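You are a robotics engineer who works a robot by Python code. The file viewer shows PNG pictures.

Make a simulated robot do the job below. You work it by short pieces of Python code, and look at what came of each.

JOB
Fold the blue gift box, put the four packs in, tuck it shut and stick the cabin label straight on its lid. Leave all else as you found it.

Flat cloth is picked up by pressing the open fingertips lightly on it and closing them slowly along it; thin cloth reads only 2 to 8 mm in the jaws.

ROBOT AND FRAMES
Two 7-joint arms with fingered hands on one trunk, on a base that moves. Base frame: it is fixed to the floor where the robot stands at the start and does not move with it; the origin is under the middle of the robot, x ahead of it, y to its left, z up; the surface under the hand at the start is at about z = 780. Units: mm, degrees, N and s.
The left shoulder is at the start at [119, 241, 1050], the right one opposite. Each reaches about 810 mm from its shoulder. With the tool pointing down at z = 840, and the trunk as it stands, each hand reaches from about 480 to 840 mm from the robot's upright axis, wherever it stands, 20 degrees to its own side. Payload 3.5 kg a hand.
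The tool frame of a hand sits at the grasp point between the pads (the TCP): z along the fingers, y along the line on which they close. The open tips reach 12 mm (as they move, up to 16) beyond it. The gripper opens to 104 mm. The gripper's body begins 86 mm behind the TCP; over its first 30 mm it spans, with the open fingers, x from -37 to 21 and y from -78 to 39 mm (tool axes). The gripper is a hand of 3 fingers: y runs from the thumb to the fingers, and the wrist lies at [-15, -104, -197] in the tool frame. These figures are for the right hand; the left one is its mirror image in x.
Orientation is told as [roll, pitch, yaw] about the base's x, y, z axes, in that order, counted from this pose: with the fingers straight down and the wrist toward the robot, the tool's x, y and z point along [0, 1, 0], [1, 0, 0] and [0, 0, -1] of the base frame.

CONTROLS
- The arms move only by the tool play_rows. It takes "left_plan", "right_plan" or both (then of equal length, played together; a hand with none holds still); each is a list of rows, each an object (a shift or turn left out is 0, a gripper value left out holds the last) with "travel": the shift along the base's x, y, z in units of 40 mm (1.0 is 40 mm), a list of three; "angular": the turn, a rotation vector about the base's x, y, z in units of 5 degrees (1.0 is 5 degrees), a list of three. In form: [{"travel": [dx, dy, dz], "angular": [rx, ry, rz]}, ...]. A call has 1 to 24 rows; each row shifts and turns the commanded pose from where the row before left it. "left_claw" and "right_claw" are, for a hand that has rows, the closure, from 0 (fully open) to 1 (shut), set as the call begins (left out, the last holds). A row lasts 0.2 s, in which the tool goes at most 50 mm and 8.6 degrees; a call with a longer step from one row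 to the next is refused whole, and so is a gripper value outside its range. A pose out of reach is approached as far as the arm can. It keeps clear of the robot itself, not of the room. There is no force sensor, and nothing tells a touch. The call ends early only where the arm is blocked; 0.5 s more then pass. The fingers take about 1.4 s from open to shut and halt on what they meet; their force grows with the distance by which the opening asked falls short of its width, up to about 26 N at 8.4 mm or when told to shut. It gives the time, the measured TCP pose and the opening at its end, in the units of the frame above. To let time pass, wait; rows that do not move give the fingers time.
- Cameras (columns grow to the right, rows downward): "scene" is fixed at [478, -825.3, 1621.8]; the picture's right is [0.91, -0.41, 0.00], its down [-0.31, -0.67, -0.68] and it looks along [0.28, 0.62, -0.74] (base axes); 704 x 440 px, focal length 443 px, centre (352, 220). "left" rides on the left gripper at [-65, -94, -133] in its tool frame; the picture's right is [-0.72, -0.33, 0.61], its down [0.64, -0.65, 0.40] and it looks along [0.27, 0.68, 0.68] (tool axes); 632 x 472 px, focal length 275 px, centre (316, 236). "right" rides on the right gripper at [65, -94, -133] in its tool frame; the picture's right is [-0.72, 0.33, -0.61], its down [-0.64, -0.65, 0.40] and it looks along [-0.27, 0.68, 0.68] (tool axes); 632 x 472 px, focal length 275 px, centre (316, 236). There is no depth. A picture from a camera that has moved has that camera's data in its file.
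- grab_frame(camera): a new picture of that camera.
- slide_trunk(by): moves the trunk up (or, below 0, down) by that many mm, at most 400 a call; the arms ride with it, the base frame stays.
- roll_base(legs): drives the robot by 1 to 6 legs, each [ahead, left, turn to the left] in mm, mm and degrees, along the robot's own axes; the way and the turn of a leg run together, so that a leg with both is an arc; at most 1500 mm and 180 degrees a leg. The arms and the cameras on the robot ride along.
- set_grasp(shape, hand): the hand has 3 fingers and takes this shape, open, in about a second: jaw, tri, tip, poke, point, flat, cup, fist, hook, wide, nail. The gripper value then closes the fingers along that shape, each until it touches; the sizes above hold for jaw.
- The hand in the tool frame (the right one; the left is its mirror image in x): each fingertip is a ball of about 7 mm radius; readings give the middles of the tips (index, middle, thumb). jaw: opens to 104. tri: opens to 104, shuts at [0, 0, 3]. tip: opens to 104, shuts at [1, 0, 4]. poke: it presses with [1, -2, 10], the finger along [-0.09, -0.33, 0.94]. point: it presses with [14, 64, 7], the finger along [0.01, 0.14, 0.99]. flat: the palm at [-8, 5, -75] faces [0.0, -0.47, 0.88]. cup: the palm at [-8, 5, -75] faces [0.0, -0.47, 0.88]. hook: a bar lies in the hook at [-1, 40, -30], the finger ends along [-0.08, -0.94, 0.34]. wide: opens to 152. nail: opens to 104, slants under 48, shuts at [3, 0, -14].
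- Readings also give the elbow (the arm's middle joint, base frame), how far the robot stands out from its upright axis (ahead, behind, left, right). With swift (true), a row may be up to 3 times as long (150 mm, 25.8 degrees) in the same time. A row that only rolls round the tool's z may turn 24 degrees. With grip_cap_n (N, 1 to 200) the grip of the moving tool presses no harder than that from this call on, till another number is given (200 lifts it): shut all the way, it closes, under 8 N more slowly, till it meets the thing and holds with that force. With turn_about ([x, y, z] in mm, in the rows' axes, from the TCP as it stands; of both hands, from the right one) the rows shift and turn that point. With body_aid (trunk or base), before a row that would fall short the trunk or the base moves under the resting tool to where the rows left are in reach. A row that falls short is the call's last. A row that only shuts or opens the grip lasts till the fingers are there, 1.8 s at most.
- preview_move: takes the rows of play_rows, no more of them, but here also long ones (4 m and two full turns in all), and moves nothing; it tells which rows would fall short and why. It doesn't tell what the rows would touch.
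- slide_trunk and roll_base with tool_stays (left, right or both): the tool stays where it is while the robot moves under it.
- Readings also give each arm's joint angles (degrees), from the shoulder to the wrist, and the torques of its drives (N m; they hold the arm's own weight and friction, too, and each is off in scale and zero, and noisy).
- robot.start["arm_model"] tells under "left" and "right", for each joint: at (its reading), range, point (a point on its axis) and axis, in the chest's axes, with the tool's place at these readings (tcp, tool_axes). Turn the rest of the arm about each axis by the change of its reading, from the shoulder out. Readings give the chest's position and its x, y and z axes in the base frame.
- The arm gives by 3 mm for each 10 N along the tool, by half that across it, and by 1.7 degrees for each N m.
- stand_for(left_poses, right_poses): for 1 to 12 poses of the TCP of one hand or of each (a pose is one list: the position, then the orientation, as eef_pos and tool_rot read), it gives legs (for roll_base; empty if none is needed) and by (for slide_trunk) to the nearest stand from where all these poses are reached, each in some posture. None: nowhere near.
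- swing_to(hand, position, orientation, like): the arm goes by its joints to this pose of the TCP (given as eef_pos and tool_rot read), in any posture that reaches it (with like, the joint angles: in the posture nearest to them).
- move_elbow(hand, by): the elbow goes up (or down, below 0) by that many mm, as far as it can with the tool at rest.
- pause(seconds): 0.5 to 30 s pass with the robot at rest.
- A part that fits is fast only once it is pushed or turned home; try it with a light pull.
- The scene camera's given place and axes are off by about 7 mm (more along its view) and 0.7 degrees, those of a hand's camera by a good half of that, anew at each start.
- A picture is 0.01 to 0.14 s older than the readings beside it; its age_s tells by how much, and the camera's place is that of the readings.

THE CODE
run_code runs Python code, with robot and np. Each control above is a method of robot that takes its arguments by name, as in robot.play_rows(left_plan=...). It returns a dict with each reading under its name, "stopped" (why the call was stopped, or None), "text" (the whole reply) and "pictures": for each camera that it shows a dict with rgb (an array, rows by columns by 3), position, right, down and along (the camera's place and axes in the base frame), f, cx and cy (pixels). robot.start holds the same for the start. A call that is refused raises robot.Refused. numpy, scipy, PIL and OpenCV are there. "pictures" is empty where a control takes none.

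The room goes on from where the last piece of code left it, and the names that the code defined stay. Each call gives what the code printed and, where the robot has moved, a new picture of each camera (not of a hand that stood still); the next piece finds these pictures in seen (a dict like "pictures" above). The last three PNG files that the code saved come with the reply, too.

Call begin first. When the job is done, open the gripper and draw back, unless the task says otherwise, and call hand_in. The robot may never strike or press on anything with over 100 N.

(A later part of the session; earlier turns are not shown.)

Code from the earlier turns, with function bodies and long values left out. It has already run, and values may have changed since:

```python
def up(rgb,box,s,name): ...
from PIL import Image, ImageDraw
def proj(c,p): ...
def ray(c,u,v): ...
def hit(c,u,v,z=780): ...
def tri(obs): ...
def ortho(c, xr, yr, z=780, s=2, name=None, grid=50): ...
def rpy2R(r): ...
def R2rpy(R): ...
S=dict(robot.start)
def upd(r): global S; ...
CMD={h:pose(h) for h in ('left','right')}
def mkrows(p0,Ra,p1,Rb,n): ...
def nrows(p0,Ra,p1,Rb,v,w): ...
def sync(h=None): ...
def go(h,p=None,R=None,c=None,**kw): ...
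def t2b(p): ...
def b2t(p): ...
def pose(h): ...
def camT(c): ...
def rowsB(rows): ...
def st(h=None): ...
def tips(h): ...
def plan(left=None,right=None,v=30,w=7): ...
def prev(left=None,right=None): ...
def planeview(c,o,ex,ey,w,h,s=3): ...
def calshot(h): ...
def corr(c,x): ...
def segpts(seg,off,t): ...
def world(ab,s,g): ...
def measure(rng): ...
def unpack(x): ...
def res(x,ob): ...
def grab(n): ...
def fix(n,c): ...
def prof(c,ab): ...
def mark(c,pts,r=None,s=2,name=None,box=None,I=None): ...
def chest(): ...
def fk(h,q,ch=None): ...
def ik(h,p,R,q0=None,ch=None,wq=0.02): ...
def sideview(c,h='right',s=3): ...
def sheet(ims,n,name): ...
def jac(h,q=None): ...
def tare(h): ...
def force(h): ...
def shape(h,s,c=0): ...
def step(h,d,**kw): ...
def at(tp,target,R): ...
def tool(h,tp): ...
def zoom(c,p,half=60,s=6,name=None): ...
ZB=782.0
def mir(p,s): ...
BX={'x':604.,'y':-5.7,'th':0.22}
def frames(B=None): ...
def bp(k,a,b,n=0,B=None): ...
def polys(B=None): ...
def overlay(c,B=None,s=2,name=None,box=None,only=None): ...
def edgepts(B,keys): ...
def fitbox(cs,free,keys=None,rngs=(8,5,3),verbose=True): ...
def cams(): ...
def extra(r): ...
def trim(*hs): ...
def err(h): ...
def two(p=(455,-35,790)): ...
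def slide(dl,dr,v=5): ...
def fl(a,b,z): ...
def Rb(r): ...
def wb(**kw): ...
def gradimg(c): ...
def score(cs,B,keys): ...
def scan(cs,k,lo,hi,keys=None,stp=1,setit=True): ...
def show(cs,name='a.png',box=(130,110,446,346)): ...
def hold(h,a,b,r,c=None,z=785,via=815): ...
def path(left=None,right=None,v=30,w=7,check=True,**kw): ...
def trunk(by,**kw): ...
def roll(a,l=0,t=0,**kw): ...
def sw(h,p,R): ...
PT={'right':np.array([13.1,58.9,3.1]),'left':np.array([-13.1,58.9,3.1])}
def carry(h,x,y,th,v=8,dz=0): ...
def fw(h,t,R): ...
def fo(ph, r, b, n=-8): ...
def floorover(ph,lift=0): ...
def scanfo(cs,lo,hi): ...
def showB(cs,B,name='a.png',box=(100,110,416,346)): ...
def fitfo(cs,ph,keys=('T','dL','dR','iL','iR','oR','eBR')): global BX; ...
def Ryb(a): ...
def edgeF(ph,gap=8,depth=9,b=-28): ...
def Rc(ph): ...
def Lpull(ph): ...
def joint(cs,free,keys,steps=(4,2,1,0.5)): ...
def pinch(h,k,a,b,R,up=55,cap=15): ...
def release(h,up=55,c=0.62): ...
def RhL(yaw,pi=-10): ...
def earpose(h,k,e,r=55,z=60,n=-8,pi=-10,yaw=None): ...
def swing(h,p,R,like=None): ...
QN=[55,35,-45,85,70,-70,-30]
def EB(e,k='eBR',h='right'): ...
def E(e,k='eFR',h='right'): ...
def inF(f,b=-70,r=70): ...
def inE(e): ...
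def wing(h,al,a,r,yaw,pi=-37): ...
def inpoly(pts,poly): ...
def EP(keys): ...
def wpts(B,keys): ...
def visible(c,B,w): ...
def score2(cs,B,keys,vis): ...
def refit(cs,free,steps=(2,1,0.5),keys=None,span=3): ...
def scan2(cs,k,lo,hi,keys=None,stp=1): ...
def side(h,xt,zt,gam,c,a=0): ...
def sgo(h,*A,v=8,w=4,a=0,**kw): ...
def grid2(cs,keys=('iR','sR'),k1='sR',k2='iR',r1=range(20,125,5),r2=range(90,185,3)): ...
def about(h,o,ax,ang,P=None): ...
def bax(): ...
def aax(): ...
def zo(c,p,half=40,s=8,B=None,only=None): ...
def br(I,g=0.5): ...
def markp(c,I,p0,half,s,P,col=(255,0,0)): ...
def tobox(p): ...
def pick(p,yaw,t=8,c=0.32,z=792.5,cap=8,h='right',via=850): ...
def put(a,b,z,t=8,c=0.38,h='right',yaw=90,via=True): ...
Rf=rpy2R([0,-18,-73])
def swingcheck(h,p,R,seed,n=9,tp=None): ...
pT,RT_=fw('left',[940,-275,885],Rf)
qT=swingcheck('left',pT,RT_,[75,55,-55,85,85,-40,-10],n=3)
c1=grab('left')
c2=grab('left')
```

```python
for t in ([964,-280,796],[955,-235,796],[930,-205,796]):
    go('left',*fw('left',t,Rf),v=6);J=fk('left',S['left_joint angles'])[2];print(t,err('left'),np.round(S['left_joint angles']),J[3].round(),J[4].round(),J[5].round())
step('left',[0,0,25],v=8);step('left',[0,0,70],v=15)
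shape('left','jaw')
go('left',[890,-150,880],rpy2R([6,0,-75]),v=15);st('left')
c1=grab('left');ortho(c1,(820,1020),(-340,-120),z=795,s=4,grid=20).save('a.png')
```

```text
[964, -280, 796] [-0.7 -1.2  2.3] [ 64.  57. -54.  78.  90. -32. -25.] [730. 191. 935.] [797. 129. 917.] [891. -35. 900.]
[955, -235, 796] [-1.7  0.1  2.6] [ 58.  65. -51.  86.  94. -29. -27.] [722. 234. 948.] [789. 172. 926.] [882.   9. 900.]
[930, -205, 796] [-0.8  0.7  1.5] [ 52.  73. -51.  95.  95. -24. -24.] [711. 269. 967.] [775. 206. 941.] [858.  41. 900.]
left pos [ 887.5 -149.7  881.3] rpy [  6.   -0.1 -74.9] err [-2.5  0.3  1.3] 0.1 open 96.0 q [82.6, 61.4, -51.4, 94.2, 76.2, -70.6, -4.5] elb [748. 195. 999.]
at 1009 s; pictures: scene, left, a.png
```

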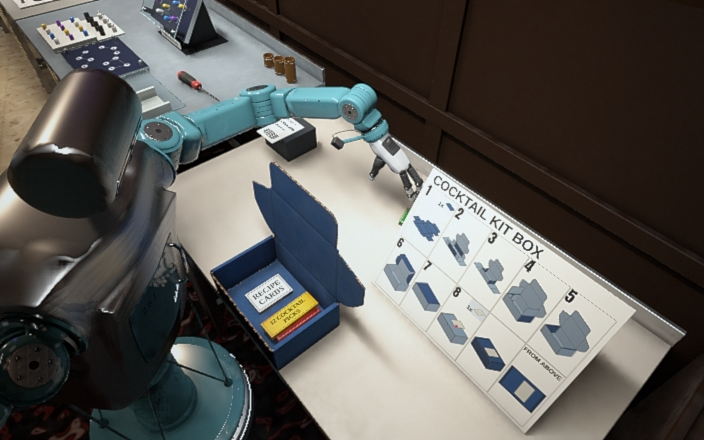

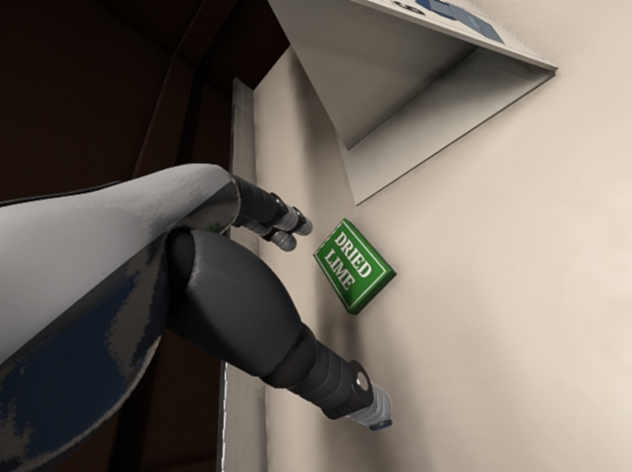

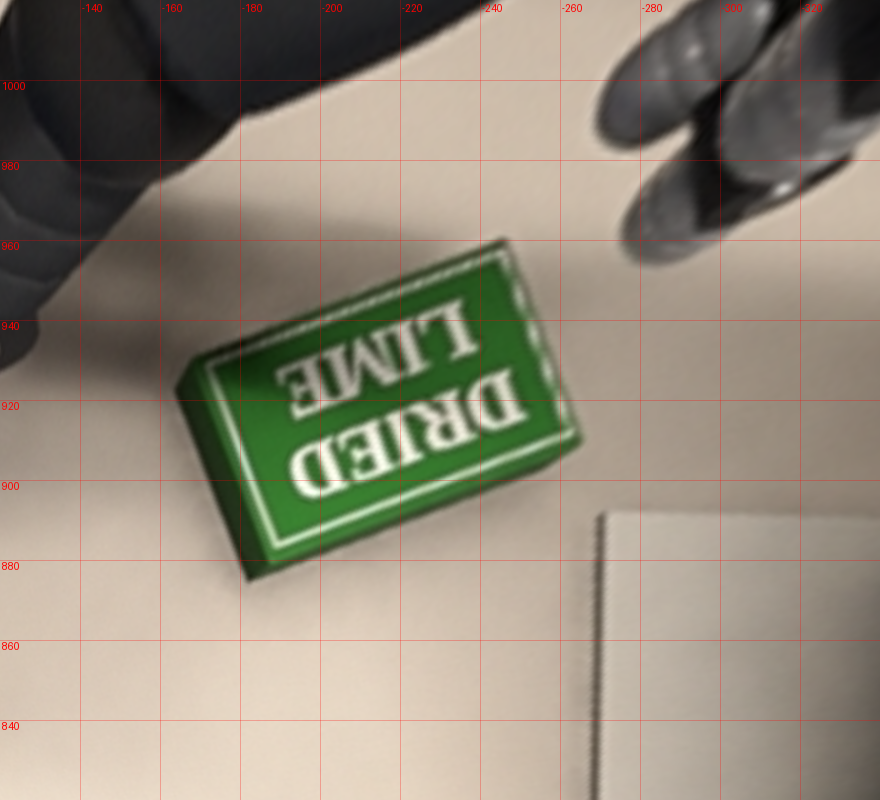

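```python
R=rpy2R([6,0,-69]);P=np.array([920.3,-217,793.5])+R@[0,1,0]
print(sw('left',P,R))
go('left',P+[0,0,55],R,v=15);go('left',P+[0,0,22],v=10);print(err('left'),tips('left').round(1))
c1=grab('left');I=ortho(c1,(820,1020),(-340,-120),z=795,s=4,grid=20);D=ImageDraw.Draw(I)
for t in tips('left'):
    x,y=(-120-t[1])*4,(1020-t[0])*4;D.ellipse([x-28,y-28,x+28,y+28],outline=(255,255,0))
I.save('a.png')
```

```text
(492, array([ 878., -123.,  991.]))
[-0.2 -0.   0.4] [[ 936.9 -275.9  811.8]
 [ 951.8 -269.   814.9]
 [ 900.  -162.1  813.7]]
at 1014 s; pictures: scene, left, a.png
```

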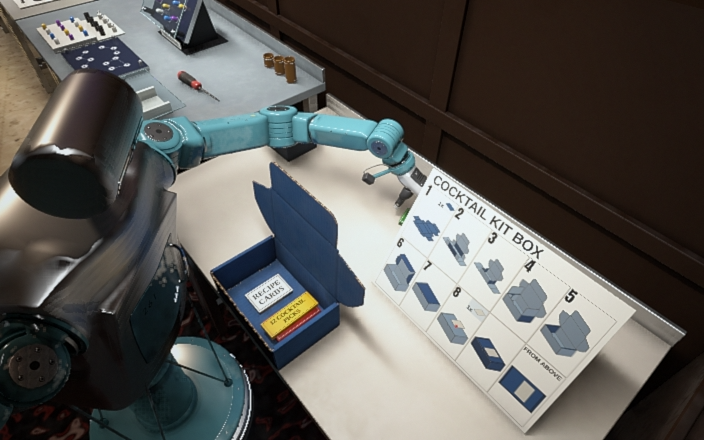

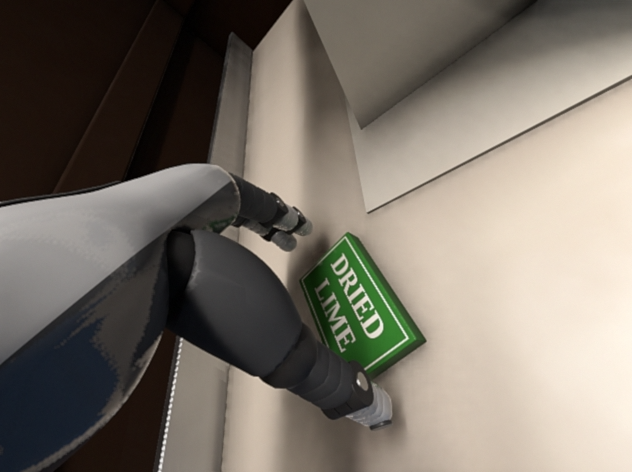

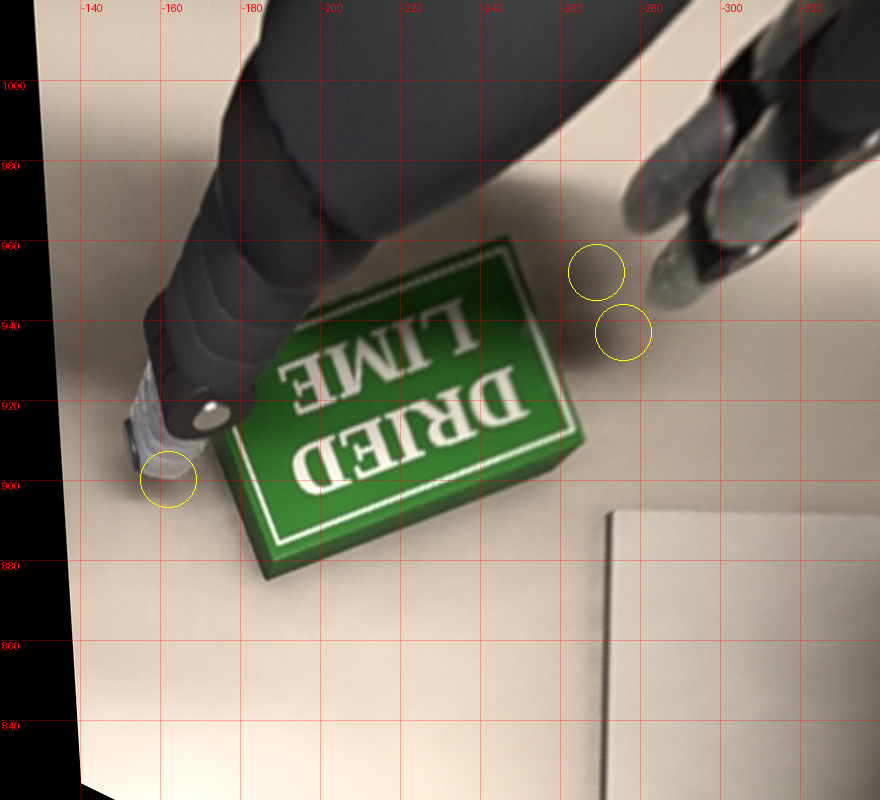

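```python
go('left',P,v=5);print(err('left'))
go('left',c=1,grip_cap_n=10);go('left');print(S['left_opening'],S['left_fingertips'],err('left'))
step('left',[0,0,40],v=8)
go('left',[860,-90,900],v=15);print(S['left_opening'],S['left_fingertips']);st('left')
r=upd(robot.slide_trunk(by=110,tool_stays='left'));print(extra(r));sync();st()
go('left',[740,110,930],v=20);st('left')
```

```text
[-0.8  1.  -0.5]
80.3 [[-6.4, 48.0, 3.2], [10.3, 48.7, 3.1], [0.2, -46.7, 3.6]] [-0.9  0.8 -0.1]
80.5 [[-6.4, 48.0, 3.2], [10.3, 48.7, 3.1], [0.2, -46.7, 3.6]]
left pos [859.9 -89.9 900.6] rpy [  6.   -0.1 -69.1] err [-0.1  0.1  0.6] 0.1 open 80.5 q [79.8, 74.9, -49.2, 109.4, 78.6, -70.2, 5.9] elb [ 727.  259. 1019.]

left pos [859.5 -90.6 898.9] rpy [  6.    0.  -69.1] err [0. 0. 0.] 0.0 open 80.5 q [67.3, 68.7, -60.0, 99.2, 70.6, -54.6, 3.6] elb [ 706.  262. 1097.]
right pos [ 220.3 -445.9  946.8] rpy [0.1 0.  0.1] err [0. 0. 0.] 0.0 open 50.8 q [46.0, 108.0, -48.1, 135.0, 105.8, -36.8, -20.4] elb [-137. -372. 1226.]
left pos [739.7 111.  931.4] rpy [  6.1  -0.1 -69.1] err [-0.3  1.   1.4] 0.1 open 80.6 q [58.8, 121.3, -70.7, 135.1, 92.0, -26.5, -9.0] elb [ 552.  413. 1248.]
at 1028 s; pictures: scene, right, left
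```

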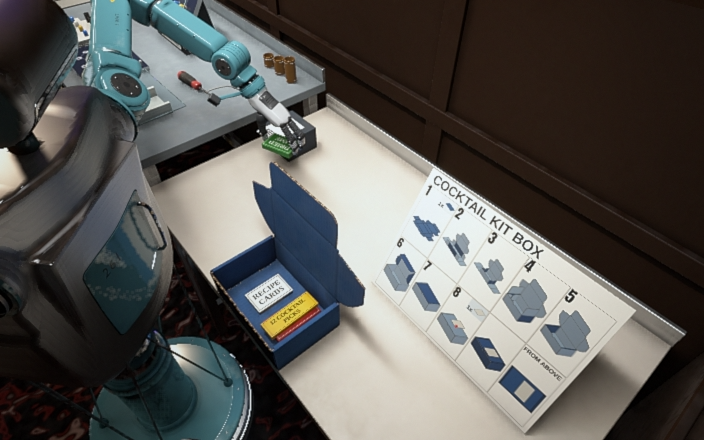

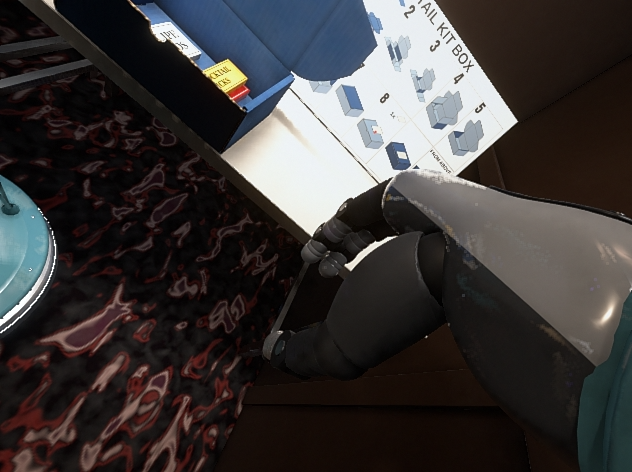

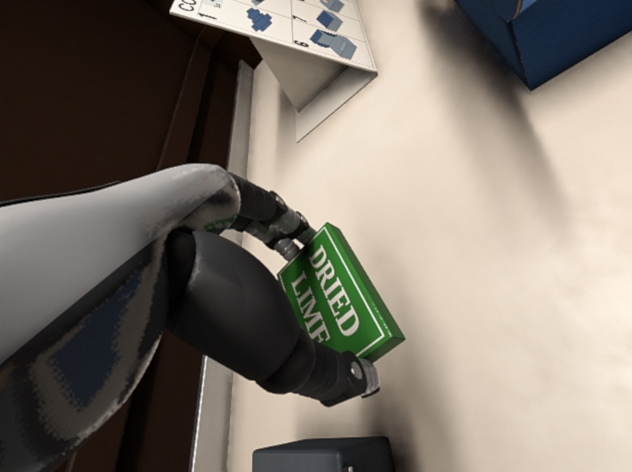

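```python
roll(-150,-150)
roll(0,0,45,tool_stays='left');sync()
roll(0,-190,tool_stays='left');sync();st()
cs=cams();refit(cs,['x','y','th'],steps=(2,1,0.5));showB(cs,BX,'a.png',box=(130,120,446,356))
```

```text
base [-10.  40.   0.] -45.0 chest [  33.   -4. 1159.]
 base [-9. 39.  0.] 0.5 chest [  49.   40. 1160.]
 base [ -11. -148.    0.] 0.4 chest [  51. -151. 1158.]
left pos [526.8 112.8 932.7] rpy [  6.   -0.1 -68.9] err [0. 0. 0.] 0.0 open 77.1 q [67.4, 55.2, -49.6, 95.8, 91.5, -71.3, -40.0] elb [ 239.  324. 1068.]
right pos [ 348.7 -480.2  946.4] rpy [ 0.  -0.1 45.4] err [0. 0. 0.] 0.0 open 50.8 q [46.1, 108.1, -48.1, 135.1, 105.9, -36.8, -20.5] elb [  48. -680. 1223.]
{'x': 504.5, 'y': -200.0, 'th': 0.4}
at 1041 s; pictures: scene, right, left, a.png
```

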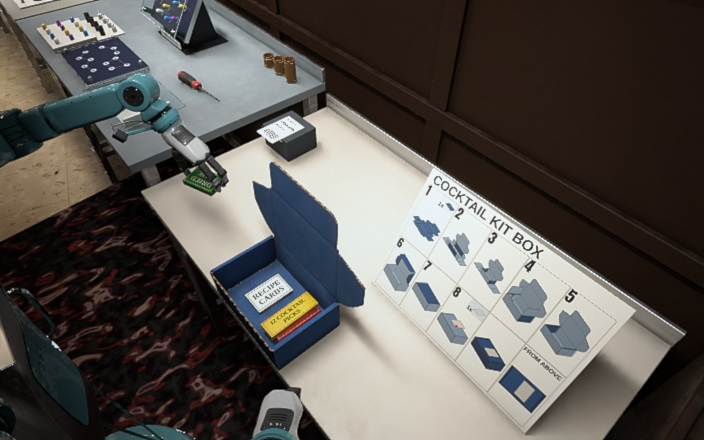

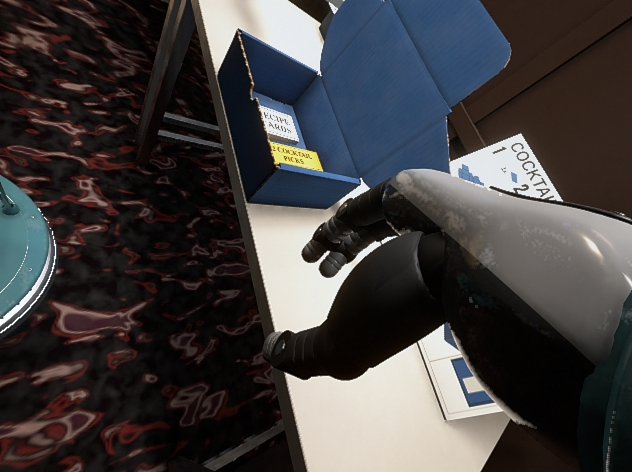

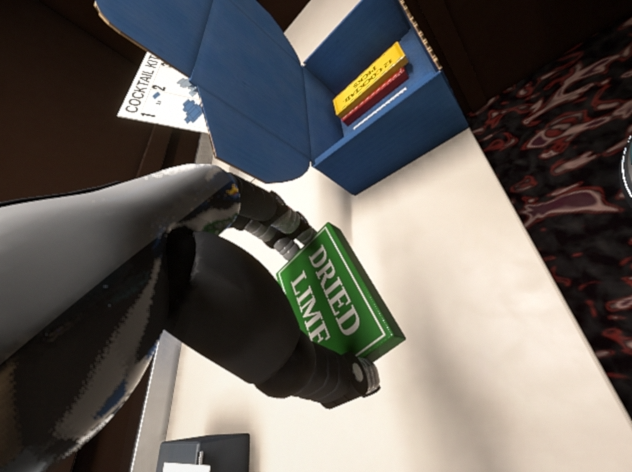

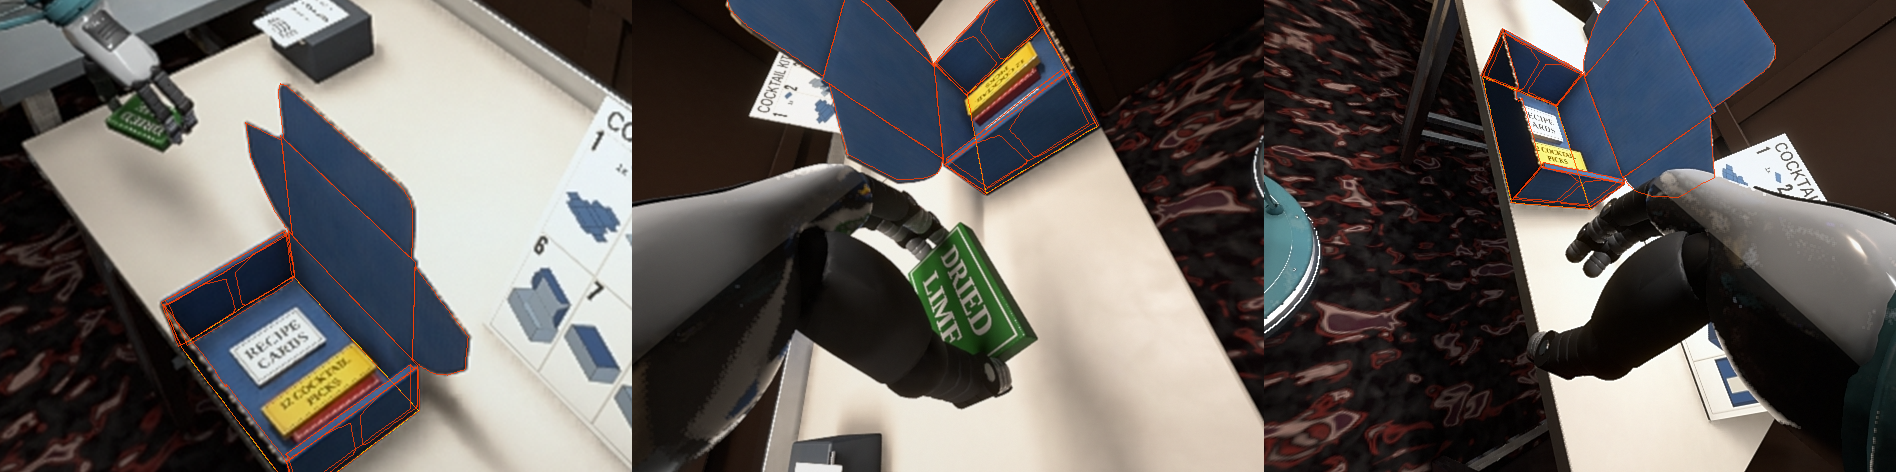

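```python
R=Rb([6,0,0])
go('left',[480,0,925],Rb([6,0,-35]),v=25)
go('left',fl(-10,42,920),R,v=25);st('left');print(S['left_fingertips'])
go('left',fl(2,42,900),R,v=15)
go('left',fl(2,42,825),R,v=12);print(err('left'),tobox(tips('left')))
go('left',fl(2,42,811.5),R,v=4);print(err('left'))
go('left',c=0.13);go('left');print(S['left_opening'],err('left'),tobox(tips('left')))
step('left',[0,0,25],v=6);go('left',fl(-5,42,925),v=15)
cs=cams();refit(cs,['x','y','th'],steps=(1,0.5))
up(cs[0]['rgb'],(190,220,370,380),5,'a.png')
```

```text
left pos [ 494.9 -157.4  919.9] rpy [6.1 0.1 0.3] err [ 0.7  0.7 -0.1] 0.2 open 79.5 q [76.0, 6.7, -72.1, 101.1, 29.5, -107.4, 72.8] elb [ 351.  102. 1042.]
[[-6.7, 47.3, 4.0], [11.6, 48.2, 2.8], [0.9, -47.2, 3.0]]
[ 1.2 -0.5 -1.7] [[ 50.3  36.5  36.7]
 [ 51.4  53.3  39.5]
 [-44.5  43.   38.3]]
[ 0.3 -2.2 -0.6]
87.7 [ 0.4 -2.3 -0.2] [[ 54.3  34.1  24.8]
 [ 55.9  51.1  27.3]
 [-51.7  39.8  27. ]]
{'x': 504.5, 'y': -201.5, 'th': 0.4}
at 1053 s; pictures: scene, left, a.png
```

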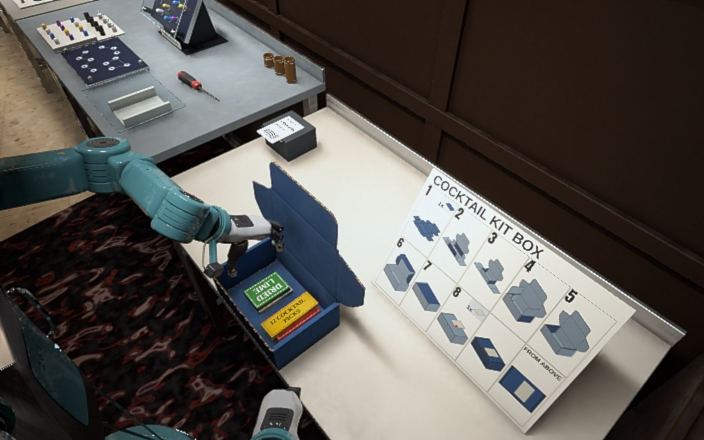

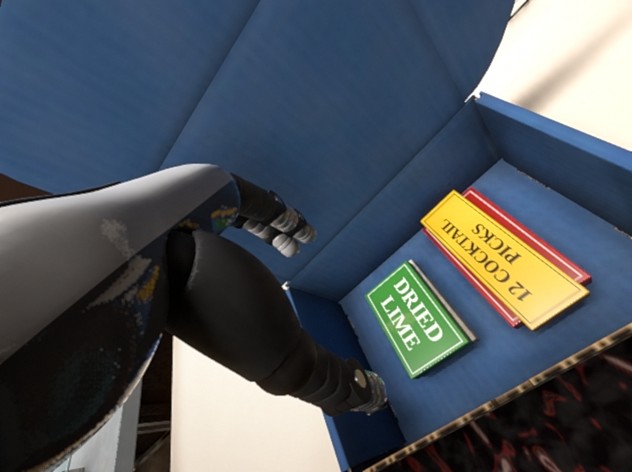

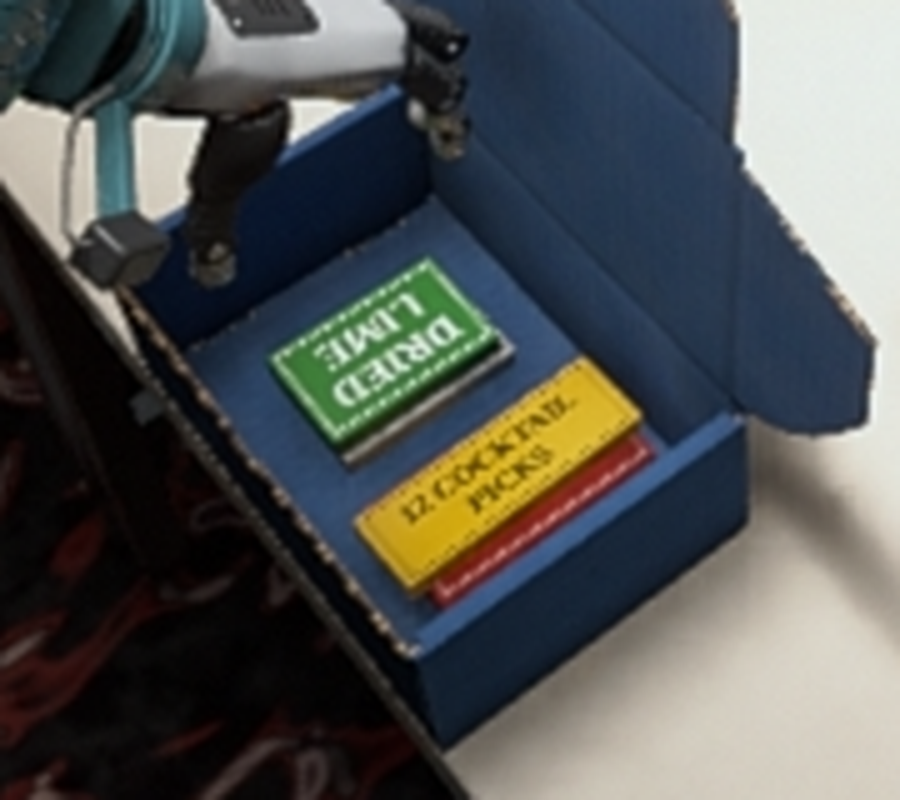

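```python
go('left',[460,20,950],Rb([0,-10,-55]),v=25)
roll(15,-45);st()
cs=cams();refit(cs,['x','y','th','B','lid','T','dL','dR'],steps=(1,0.5))
def holdT(h,back=0):
    s=1 if h=='left' else -1;R=Rb([-s*50,0,0])
    return (bp('T',348,s*76)+R@np.array([0,2.5,-3.5-back]),R)
def dust(h,ph,r=52,a=262,n=-8.3,yaw=75,pi=-10):
    s=1 if h=='left' else -1;k='dL' if s>0 else 'dR'
    return at(PT[h],bp(k,a,s*(107+r),n,wb(**{k:ph})),Rb([0,pi,-s*yaw]))
for P_ in (holdT('right',60),holdT('right')): print(P_[0].round(),sw('right',*P_),ik('right',*P_,QN)[0].round())
for ph in (0,45,90,130): P_=dust('left',ph);print(P_[0].round(),sw('left',*P_),ik('left',*P_,QN)[0].round())
```

```text
base [   3. -194.    0.] 0.3 chest [  67. -193. 1158.]
left pos [476.  -24.6 949.9] rpy [  0.   -9.9 -54.5] err [0. 0. 0.] 0.0 open 87.7 q [74.7, 64.2, -66.6, 122.7, 80.5, -49.4, 1.3] elb [ 227.  307. 1099.]
right pos [ 363.8 -523.2  946.9] rpy [-0.1 -0.1 45.5] err [0. 0. 0.] 0.0 open 50.8 q [46.1, 108.1, -48.1, 135.1, 106.0, -36.8, -20.5] elb [  62. -726. 1227.]
{'x': 503.0, 'y': -199.5, 'th': 0.2, 'B': 88.0, 'lid': -2.0, 'T': 0.5, 'dL': -1.0, 'dR': -1.0}
[ 598. -324. 1094.] (413, array([ 495., -485., 1209.])) [ 62.  32. -20. 101.  66. -78.  56.]
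[ 598. -278. 1055.] (406, array([ 495., -439., 1170.])) [ 56.  23. -19. 103.  55. -78.  56.]
[595.  20. 959.] (501, array([ 573.,  156., 1135.])) [ 68.  35. -34.  73.  90. -85. -52.]
[555.  10. 962.] (460, array([ 534.,  146., 1138.])) [ 63.  40. -33.  87.  92. -83. -44.]
[535. -24. 964.] (433, array([ 513.,  112., 1140.])) [ 61.  40. -34.  95.  90. -80. -37.]
[542. -59. 963.] (437, array([ 520.,   76., 1139.])) [ 63.  35. -37.  94.  86. -79. -33.]
at 1057 s; pictures: scene, right, left
```

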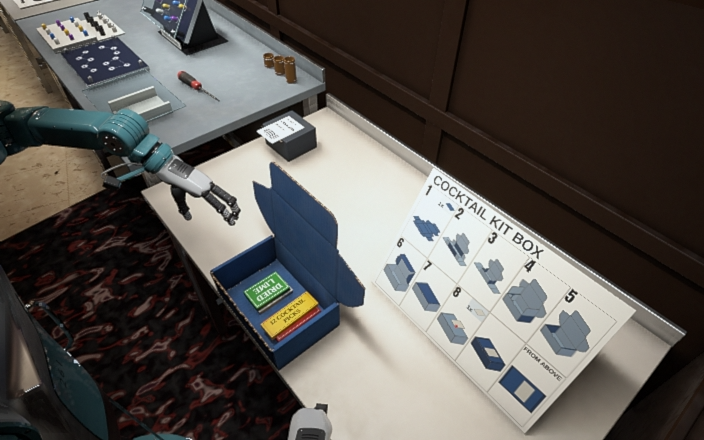

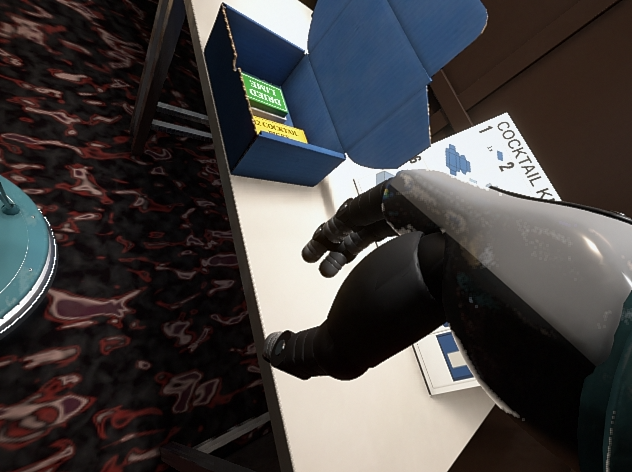

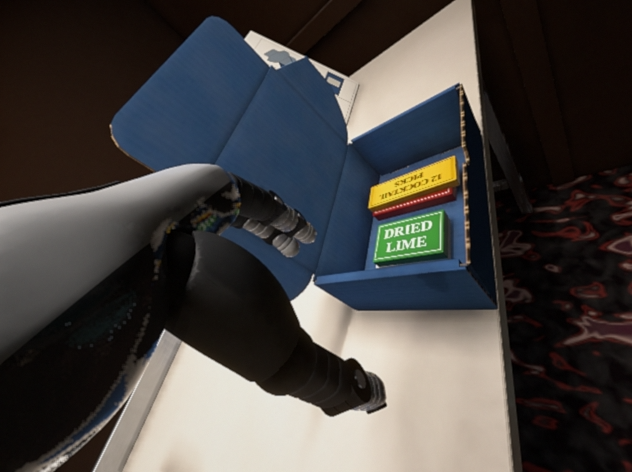

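```python
pT=np.array([560,-470,1080.]);RT_=Rb([45,0,5])
qT=swingcheck('right',pT,RT_,QN,n=6,tp=np.zeros(3))
swing('right',pT,RT_,qT)
go('left',[500,70,1000],Rb([0,-10,-75]),v=25)
shape('left','point');print(S['left_fingertips'],PT['left'])
P_=dust('left',0,n=-24)
go('left',P_[0]+[0,10,60],P_[1],v=20)
go('right',*holdT('right',75),c=0.6,v=20);st()
cs=cams();refit(cs,['x','y','th','B','lid','T','dL','dR'],steps=(1,0.5));showB(cs,BX,'a.png',box=(130,120,446,356))
```

```text
target [ 59.  58. -20.  96.  94. -73.  34.] 0.01
[ 365. -522.  947.] tip [ 365. -522.  947.] wr [ 302. -607. 1144.] el [  63. -727. 1226.] cam [ 252. -543. 1080.]
[ 415. -516.  968.] tip [ 415. -516.  968.] wr [ 342. -611. 1157.] el [  93. -735. 1187.] cam [ 301. -536. 1100.]
[ 460. -507.  995.] tip [ 460. -507.  995.] wr [ 379. -615. 1173.] el [ 126. -734. 1150.] cam [ 347. -528. 1127.]
[ 500. -496. 1024.] tip [ 500. -496. 1024.] wr [ 411. -619. 1189.] el [ 162. -725. 1117.] cam [ 390. -523. 1158.]
[ 533. -484. 1054.] tip [ 533. -484. 1054.] wr [ 441. -625. 1201.] el [ 199. -707. 1088.] cam [ 431. -522. 1191.]
[ 560. -470. 1080.] tip [ 560. -470. 1080.] wr [ 470. -629. 1209.] el [ 236. -682. 1065.] cam [ 471. -526. 1220.]

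right pos [ 560.  -470.4 1079.9] rpy [45.2  0.   5. ] err [-0.  -0.4 -0.1] 0.3 open 50.8 q [62.5, 62.2, -28.6, 96.1, 98.6, -67.4, 33.6] elb [ 227. -698. 1084.]
[[-13.8, 63.7, -0.1], [10.2, -8.0, -52.1], [-17.8, 33.3, -27.1]] [-13.1  58.9   3.1]
left pos [ 611.3   29.  1018.8] rpy [ -0.1  -9.8 -74.7] err [ 1.1 -0.8  0.4] 0.2 open 0.0 q [89.6, 40.8, -61.1, 64.7, 111.0, -78.5, -53.9] elb [ 327.  226. 1127.]
right pos [ 598.8 -334.8 1103.8] rpy [49.9  0.2  0.4] err [0.6 0.5 0.3] 0.3 open 43.2 q [72.6, 44.8, -38.0, 100.1, 77.7, -64.6, 59.7] elb [ 299. -633. 1070.]
{'x': 504.0, 'y': -198.0, 'th': 0.2, 'B': 88.0, 'lid': -1.0, 'T': -1.0, 'dL': -0.5, 'dR': -2.0}
at 1066 s; pictures: scene, right, left, a.png
```

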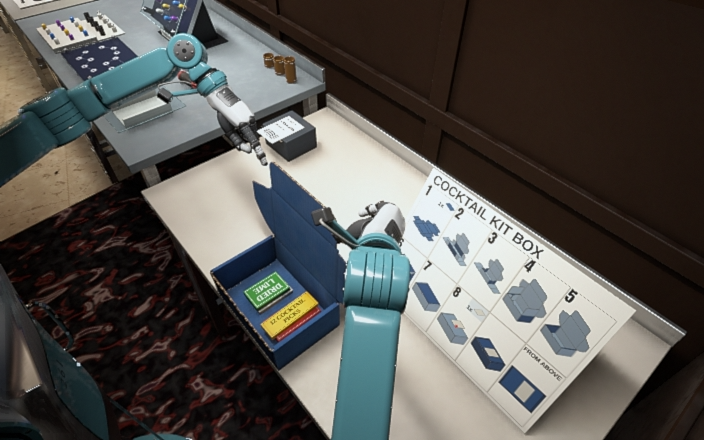

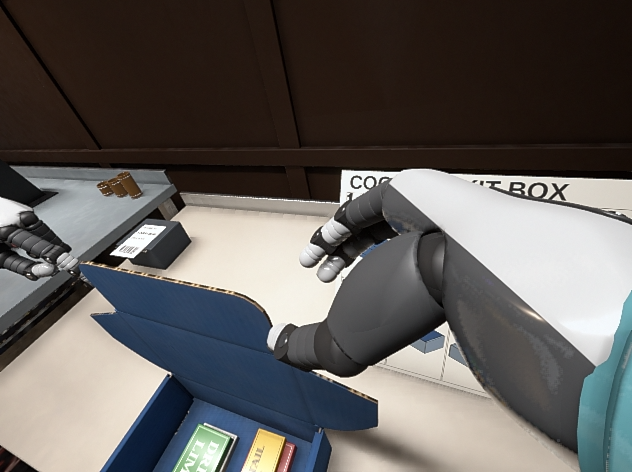

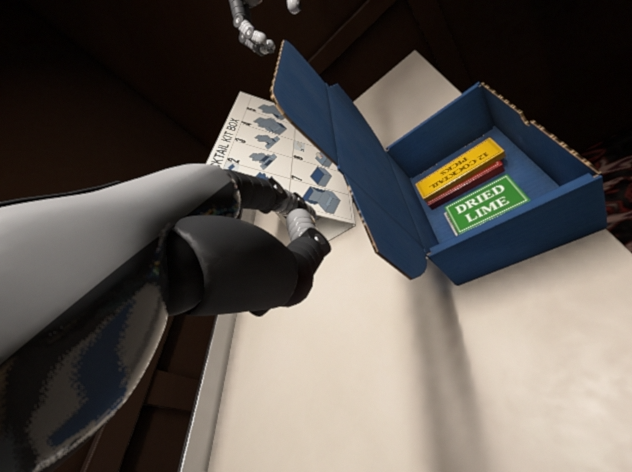

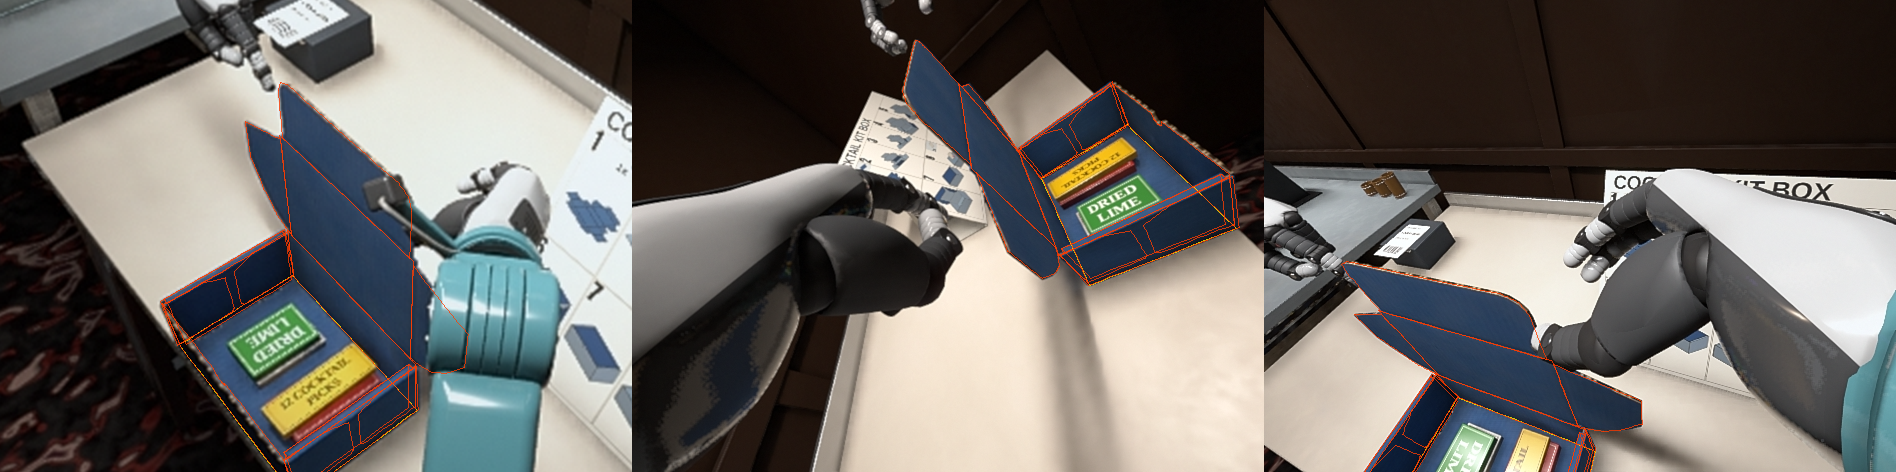

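```python
PT['left']=np.array([-13.5,62,1.])
go('right',*holdT('right'),v=10);go('right',c=1,grip_cap_n=10);go('right');print(S['right_fingertips'],err('right'))
go('left',*dust('left',0,n=-22),v=12)
path(left=[dust('left',ph) for ph in (0,15,30,45,60,75,90)],v=8);print(err('left'),err('right'),S['left_fingertips'])
BX['dL']=90
cs=cams();scan2(cs,'dL',60,110);refit(cs,['x','y','th','lid','T','dL'],steps=(1,0.5));showB(cs,BX,'a.png',box=(130,120,446,356))
```

```text
[[5.5, 4.8, 3.9], [-10.6, 4.9, 2.4], [-0.3, -7.6, 3.1]] [0.9 0.  0.1]
[-2.  -1.5  3.2] [-0.7 -0.1 -0.7] [[-13.2, 61.1, 1.3], [9.9, -7.3, -57.9], [-17.6, 31.2, -28.1]]
dL [(64.0, 17.3), (68.0, 14.4), (75.0, 13.8)]
{'x': 506.0, 'y': -198.5, 'th': 0.6, 'lid': 2.0, 'T': 4.5, 'dL': 61.0}
at 1076 s; pictures: scene, right, left, a.png
```

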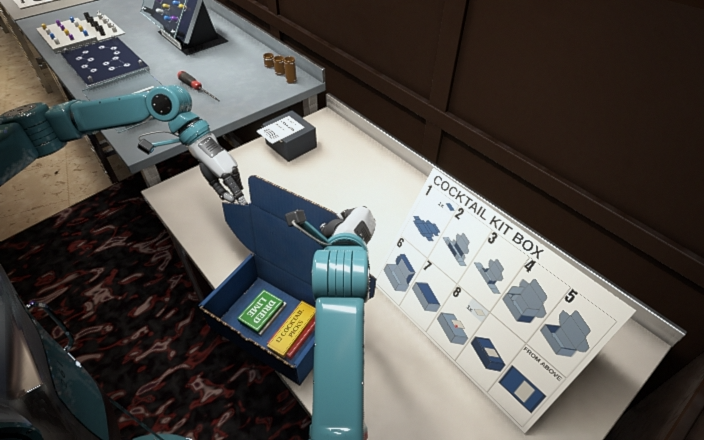

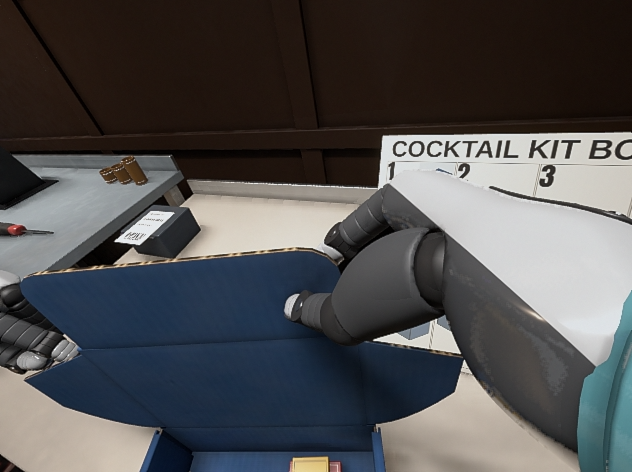

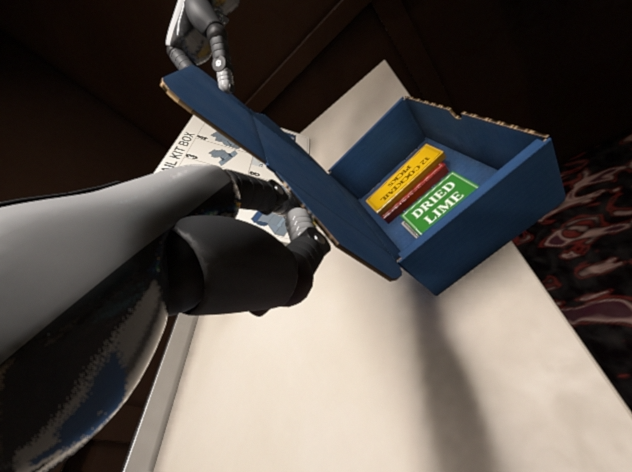

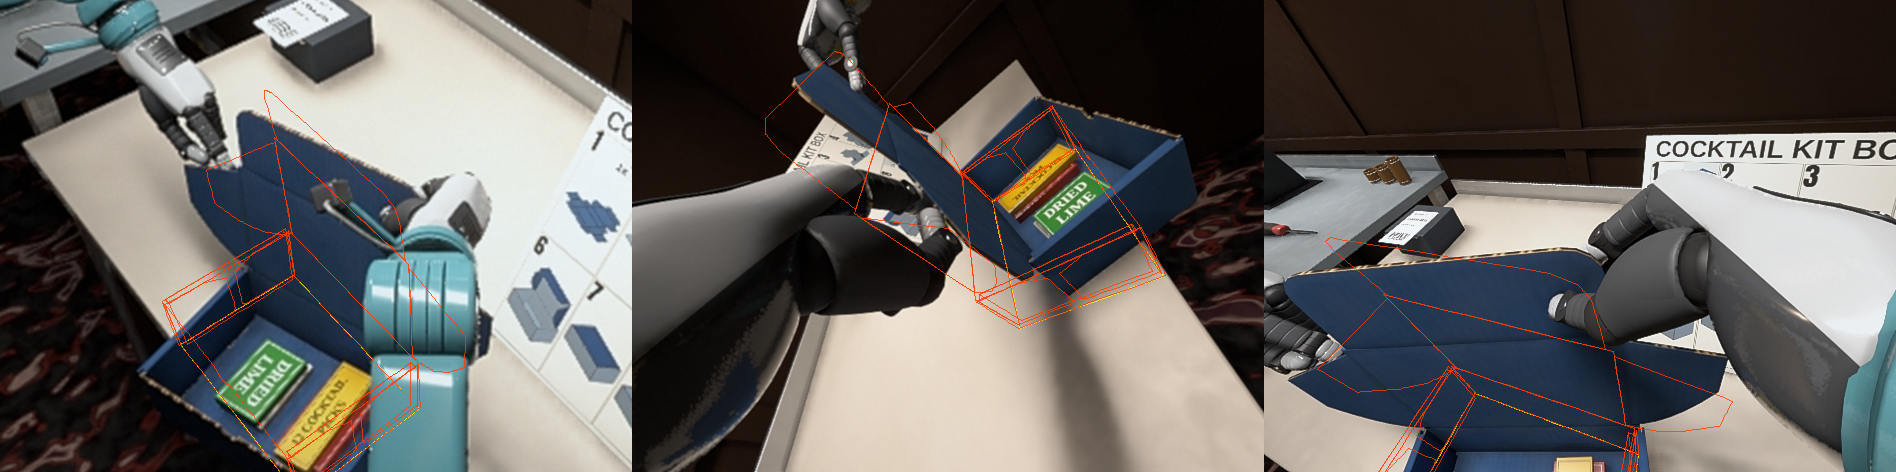

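```python
BX.update(dL=12,lid=-1,T=0)
def wide(cs,ths,xs,ys,keys=('floor','F','B','lid','T','oL','oR','dR')):
    best=[];keys=list(keys)
    for th in ths:
        for x in xs:
            for y in ys:
                B=wb(th=th,x=x,y=y);w,_,_=wpts(B,keys);best.append((score2(cs,B,keys,[np.ones(len(w),bool)]*len(cs)),x,y,th))
    best.sort(reverse=True);print(np.round(best[:4],1));BX.update(x=float(best[0][1]),y=float(best[0][2]),th=float(best[0][3]))
print(hit(cs[0],199,307,865).round(),hit(cs[0],300,383,782).round(),hit(cs[0],252,253,865).round())
wide(cs,np.arange(16,30,2),np.arange(465,505,5),np.arange(-260,-220,5))
refit(cs,['x','y','th','lid','T','dL','dR'],steps=(3,2,1,0.5));showB(cs,BX,'a.png',box=(130,120,446,406))
print([fl(a,b,0).round() for a in(-76,76) for b in (118,-118)])
```

```text
[ 366. -145.  865.] [ 445. -366.  782.] [518. -95. 865.]
[[ 723.6  480.  -235.    18. ]
 [ 696.8  480.  -230.    18. ]
 [ 675.9  480.  -230.    16. ]
 [ 669.8  480.  -240.    18. ]]
{'x': 479.0, 'y': -234.0, 'th': 17.8, 'lid': -3.0, 'T': 0.5, 'dL': 2.5, 'dR': -2.0}
[array([ 371., -145.,    0.]), array([ 443., -370.,    0.]), array([515., -98.,   0.]), array([ 587., -323.,    0.])]
at 1076 s; pictures: a.png
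```

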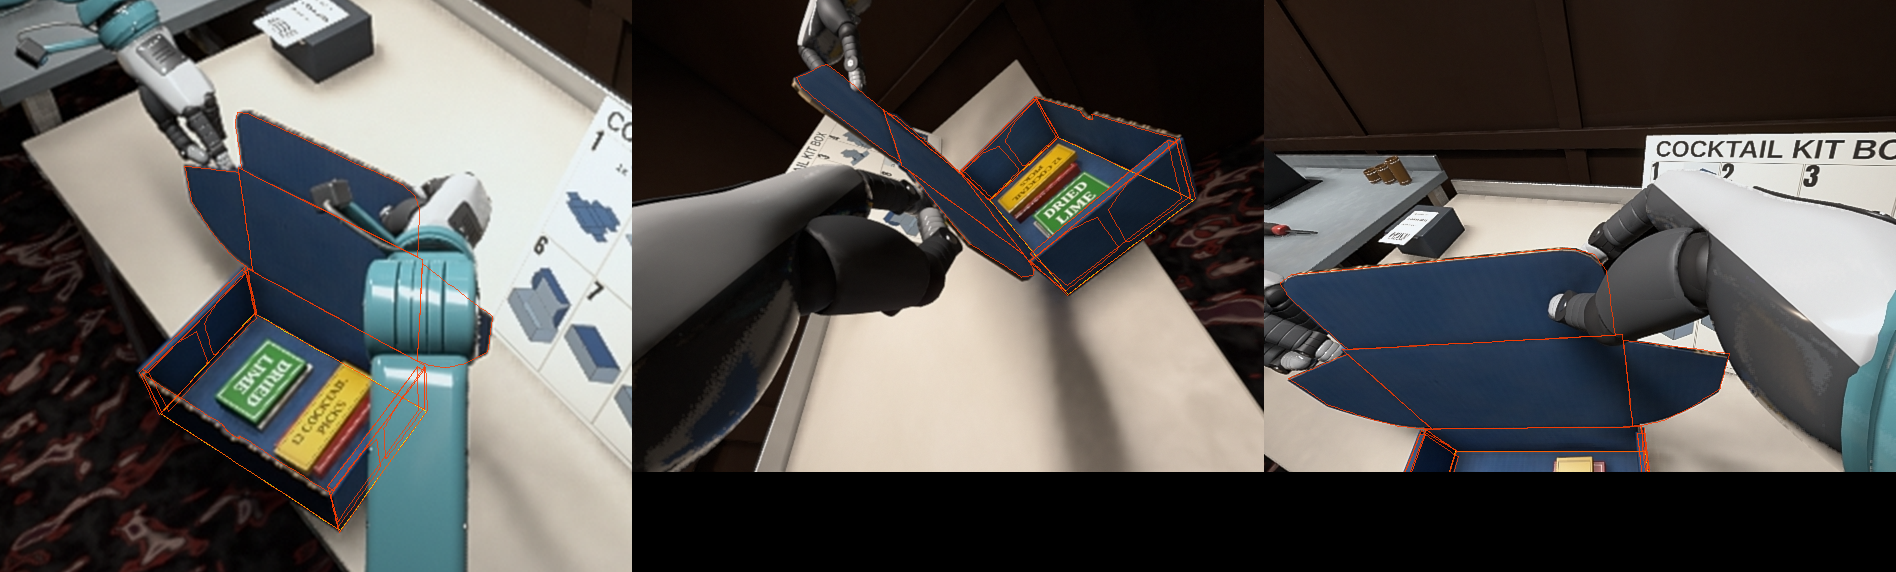

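```python
step('left',[12,8,0],v=6);step('left',[0,15,70],v=12)
go('right',c=0.6);go('right');p,R=CMD['right'];go('right',p+R@[0,0,-80],v=15)
cs=cams();refit(cs,['x','y','th','lid','T','dL','dR'],steps=(2,1,0.5))
go('right',[480,-430,1040],rpy2R([0,-10,50]),v=25)
shape('right','point');print(S['right_fingertips']);PT['right']=np.array([13.5,62,1.])
go('left',[430,30,1020],rpy2R([0,-10,-50]),v=25)
RLp=rpy2R([0,-10,-45]);RRp=rpy2R([0,-10,45])
pl=fl(-98,88,ZB+58);pr=fl(-98,-88,ZB+58)
path(left=[at(PT['left'],pl+[0,0,90],RLp)],right=[at(PT['right'],pr+[0,0,90],RRp)],v=25);st()
path(left=[at(PT['left'],pl,RLp)],right=[at(PT['right'],pr,RRp)],v=15);st()
```

```text
{'x': 479.5, 'y': -233.5, 'th': 17.6, 'lid': -3.0, 'T': 0.5, 'dL': -0.5, 'dR': -2.0}
[[13.4, 67.4, -2.6], [-9.0, -6.6, -51.6], [17.2, 34.4, -28.5]]
PREVIEW: ['left hand would fall short: row 1 (row 1: joint 4 at its end (1 is at the shoulder); short by 140.0 mm and 3.0 degrees; the last pose is in reach with the trunk moved by 100.0 mm; with body_aid the robot looks for a place from which the rows are in reach)', 'right hand would fall short: row 1 (row 1: joint 4 at its end (1 is at the shoulder); short by 17.0 mm and 1.0 degrees; the last pose is in reach with the trunk moved by 50.0 mm; with body_aid the robot looks for a place from which the rows are in reach)']
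Traceback (most recent call last):
  File "code171", line 9, in <module>
    path(left=[at(PT['left'],pl+[0,0,90],RLp)],right=[at(PT['right'],pr+[0,0,90],RRp)],v=25);st()
    ~~~~^^^^^^^^^^^^^^^^^^^^^^^^^^^^^^^^^^^^^^^^^^^^^^^^^^^^^^^^^^^^^^^^^^^^^^^^^^^^^^^^^^^^
  File "code43", line 10, in path
    print('PREVIEW:',t.split('\n')[0:2]); raise RuntimeError('not moved')
                                          ^^^^^^^^^^^^^^^^^^^^^^^^^^^^^^^
RuntimeError: not moved
at 1088 s; pictures: scene, right, left
```

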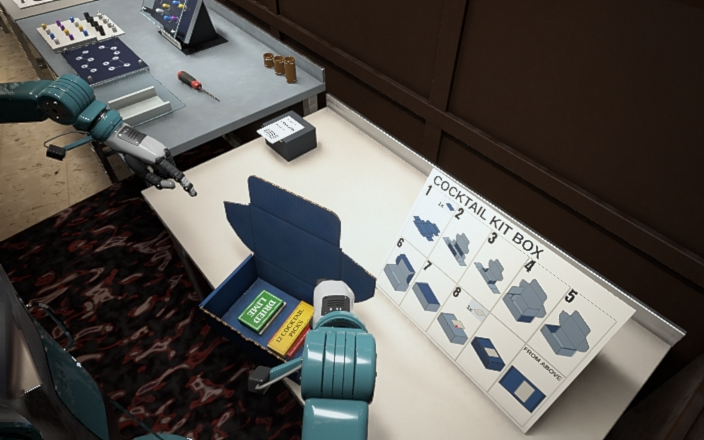

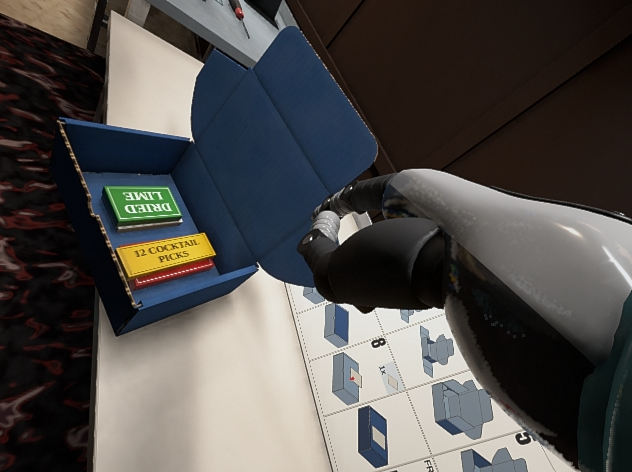

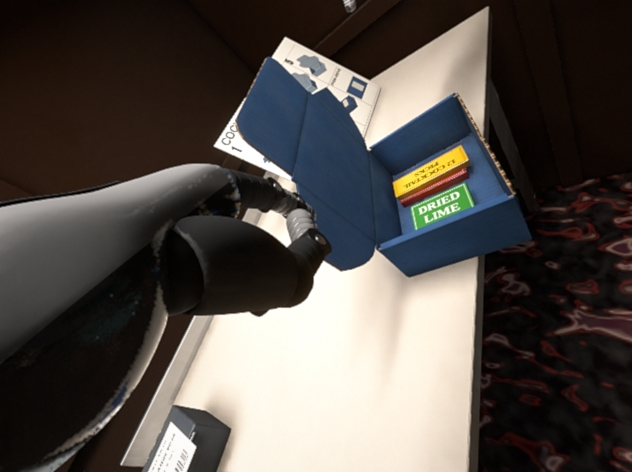

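```python
go('right',[540,-480,1000],v=25);go('left',[500,60,1000],v=25)
roll(-110,-20)
RLp=rpy2R([0,-5,-60]);RRp=rpy2R([0,-5,60])
path(left=[at(PT['left'],pl+[0,0,75],RLp)],right=[at(PT['right'],pr+[0,0,75],RRp)],v=25);st()
path(left=[at(PT['left'],pl,RLp)],right=[at(PT['right'],pr,RRp)],v=15);st()
print(tobox(tips('left')),tobox(tips('right')))
```

```text
base [-101. -214.    0.] 0.4 chest [ -43. -215. 1159.]
left pos [ 336.5 -120.   912.1] rpy [  0.2  -5.  -60. ] err [-3.7 -1.   1.5] 0.2 open 96.0 q [74.5, 50.7, -72.2, 124.7, 67.5, -55.8, 12.1] elb [ 166.  244. 1072.]
right pos [ 393.  -408.4  910.2] rpy [ 0.3 -5.2 60.2] err [-0.4 -1.1 -0.4] 0.4 open 95.9 q [54.7, 54.6, -42.9, 110.7, 81.9, -64.8, -17.9] elb [ 129. -690. 1033.]
left pos [ 339.2 -119.4  834.2] rpy [  0.1  -5.  -60.1] err [-1.1 -0.4 -1.4] 0.1 open 96.0 q [65.3, 49.3, -76.0, 119.0, 58.7, -47.7, 8.8] elb [ 156.  237. 1036.]
right pos [ 395.1 -407.1  837.1] rpy [ 0.3 -5.2 60.2] err [1.6 0.2 1.5] 0.4 open 95.9 q [46.9, 52.7, -45.5, 105.8, 77.9, -56.7, -24.3] elb [ 116. -684. 1007.]
[[ -98.2   87.    57.8]
 [ -92.3  165.4  109.3]
 [-111.2  120.5   81.8]] [[ -96.6  -87.2   61.4]
 [-135.9 -155.3  111.3]
 [-124.3 -107.3   84.6]]
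at 1096 s; pictures: scene, right, left
```

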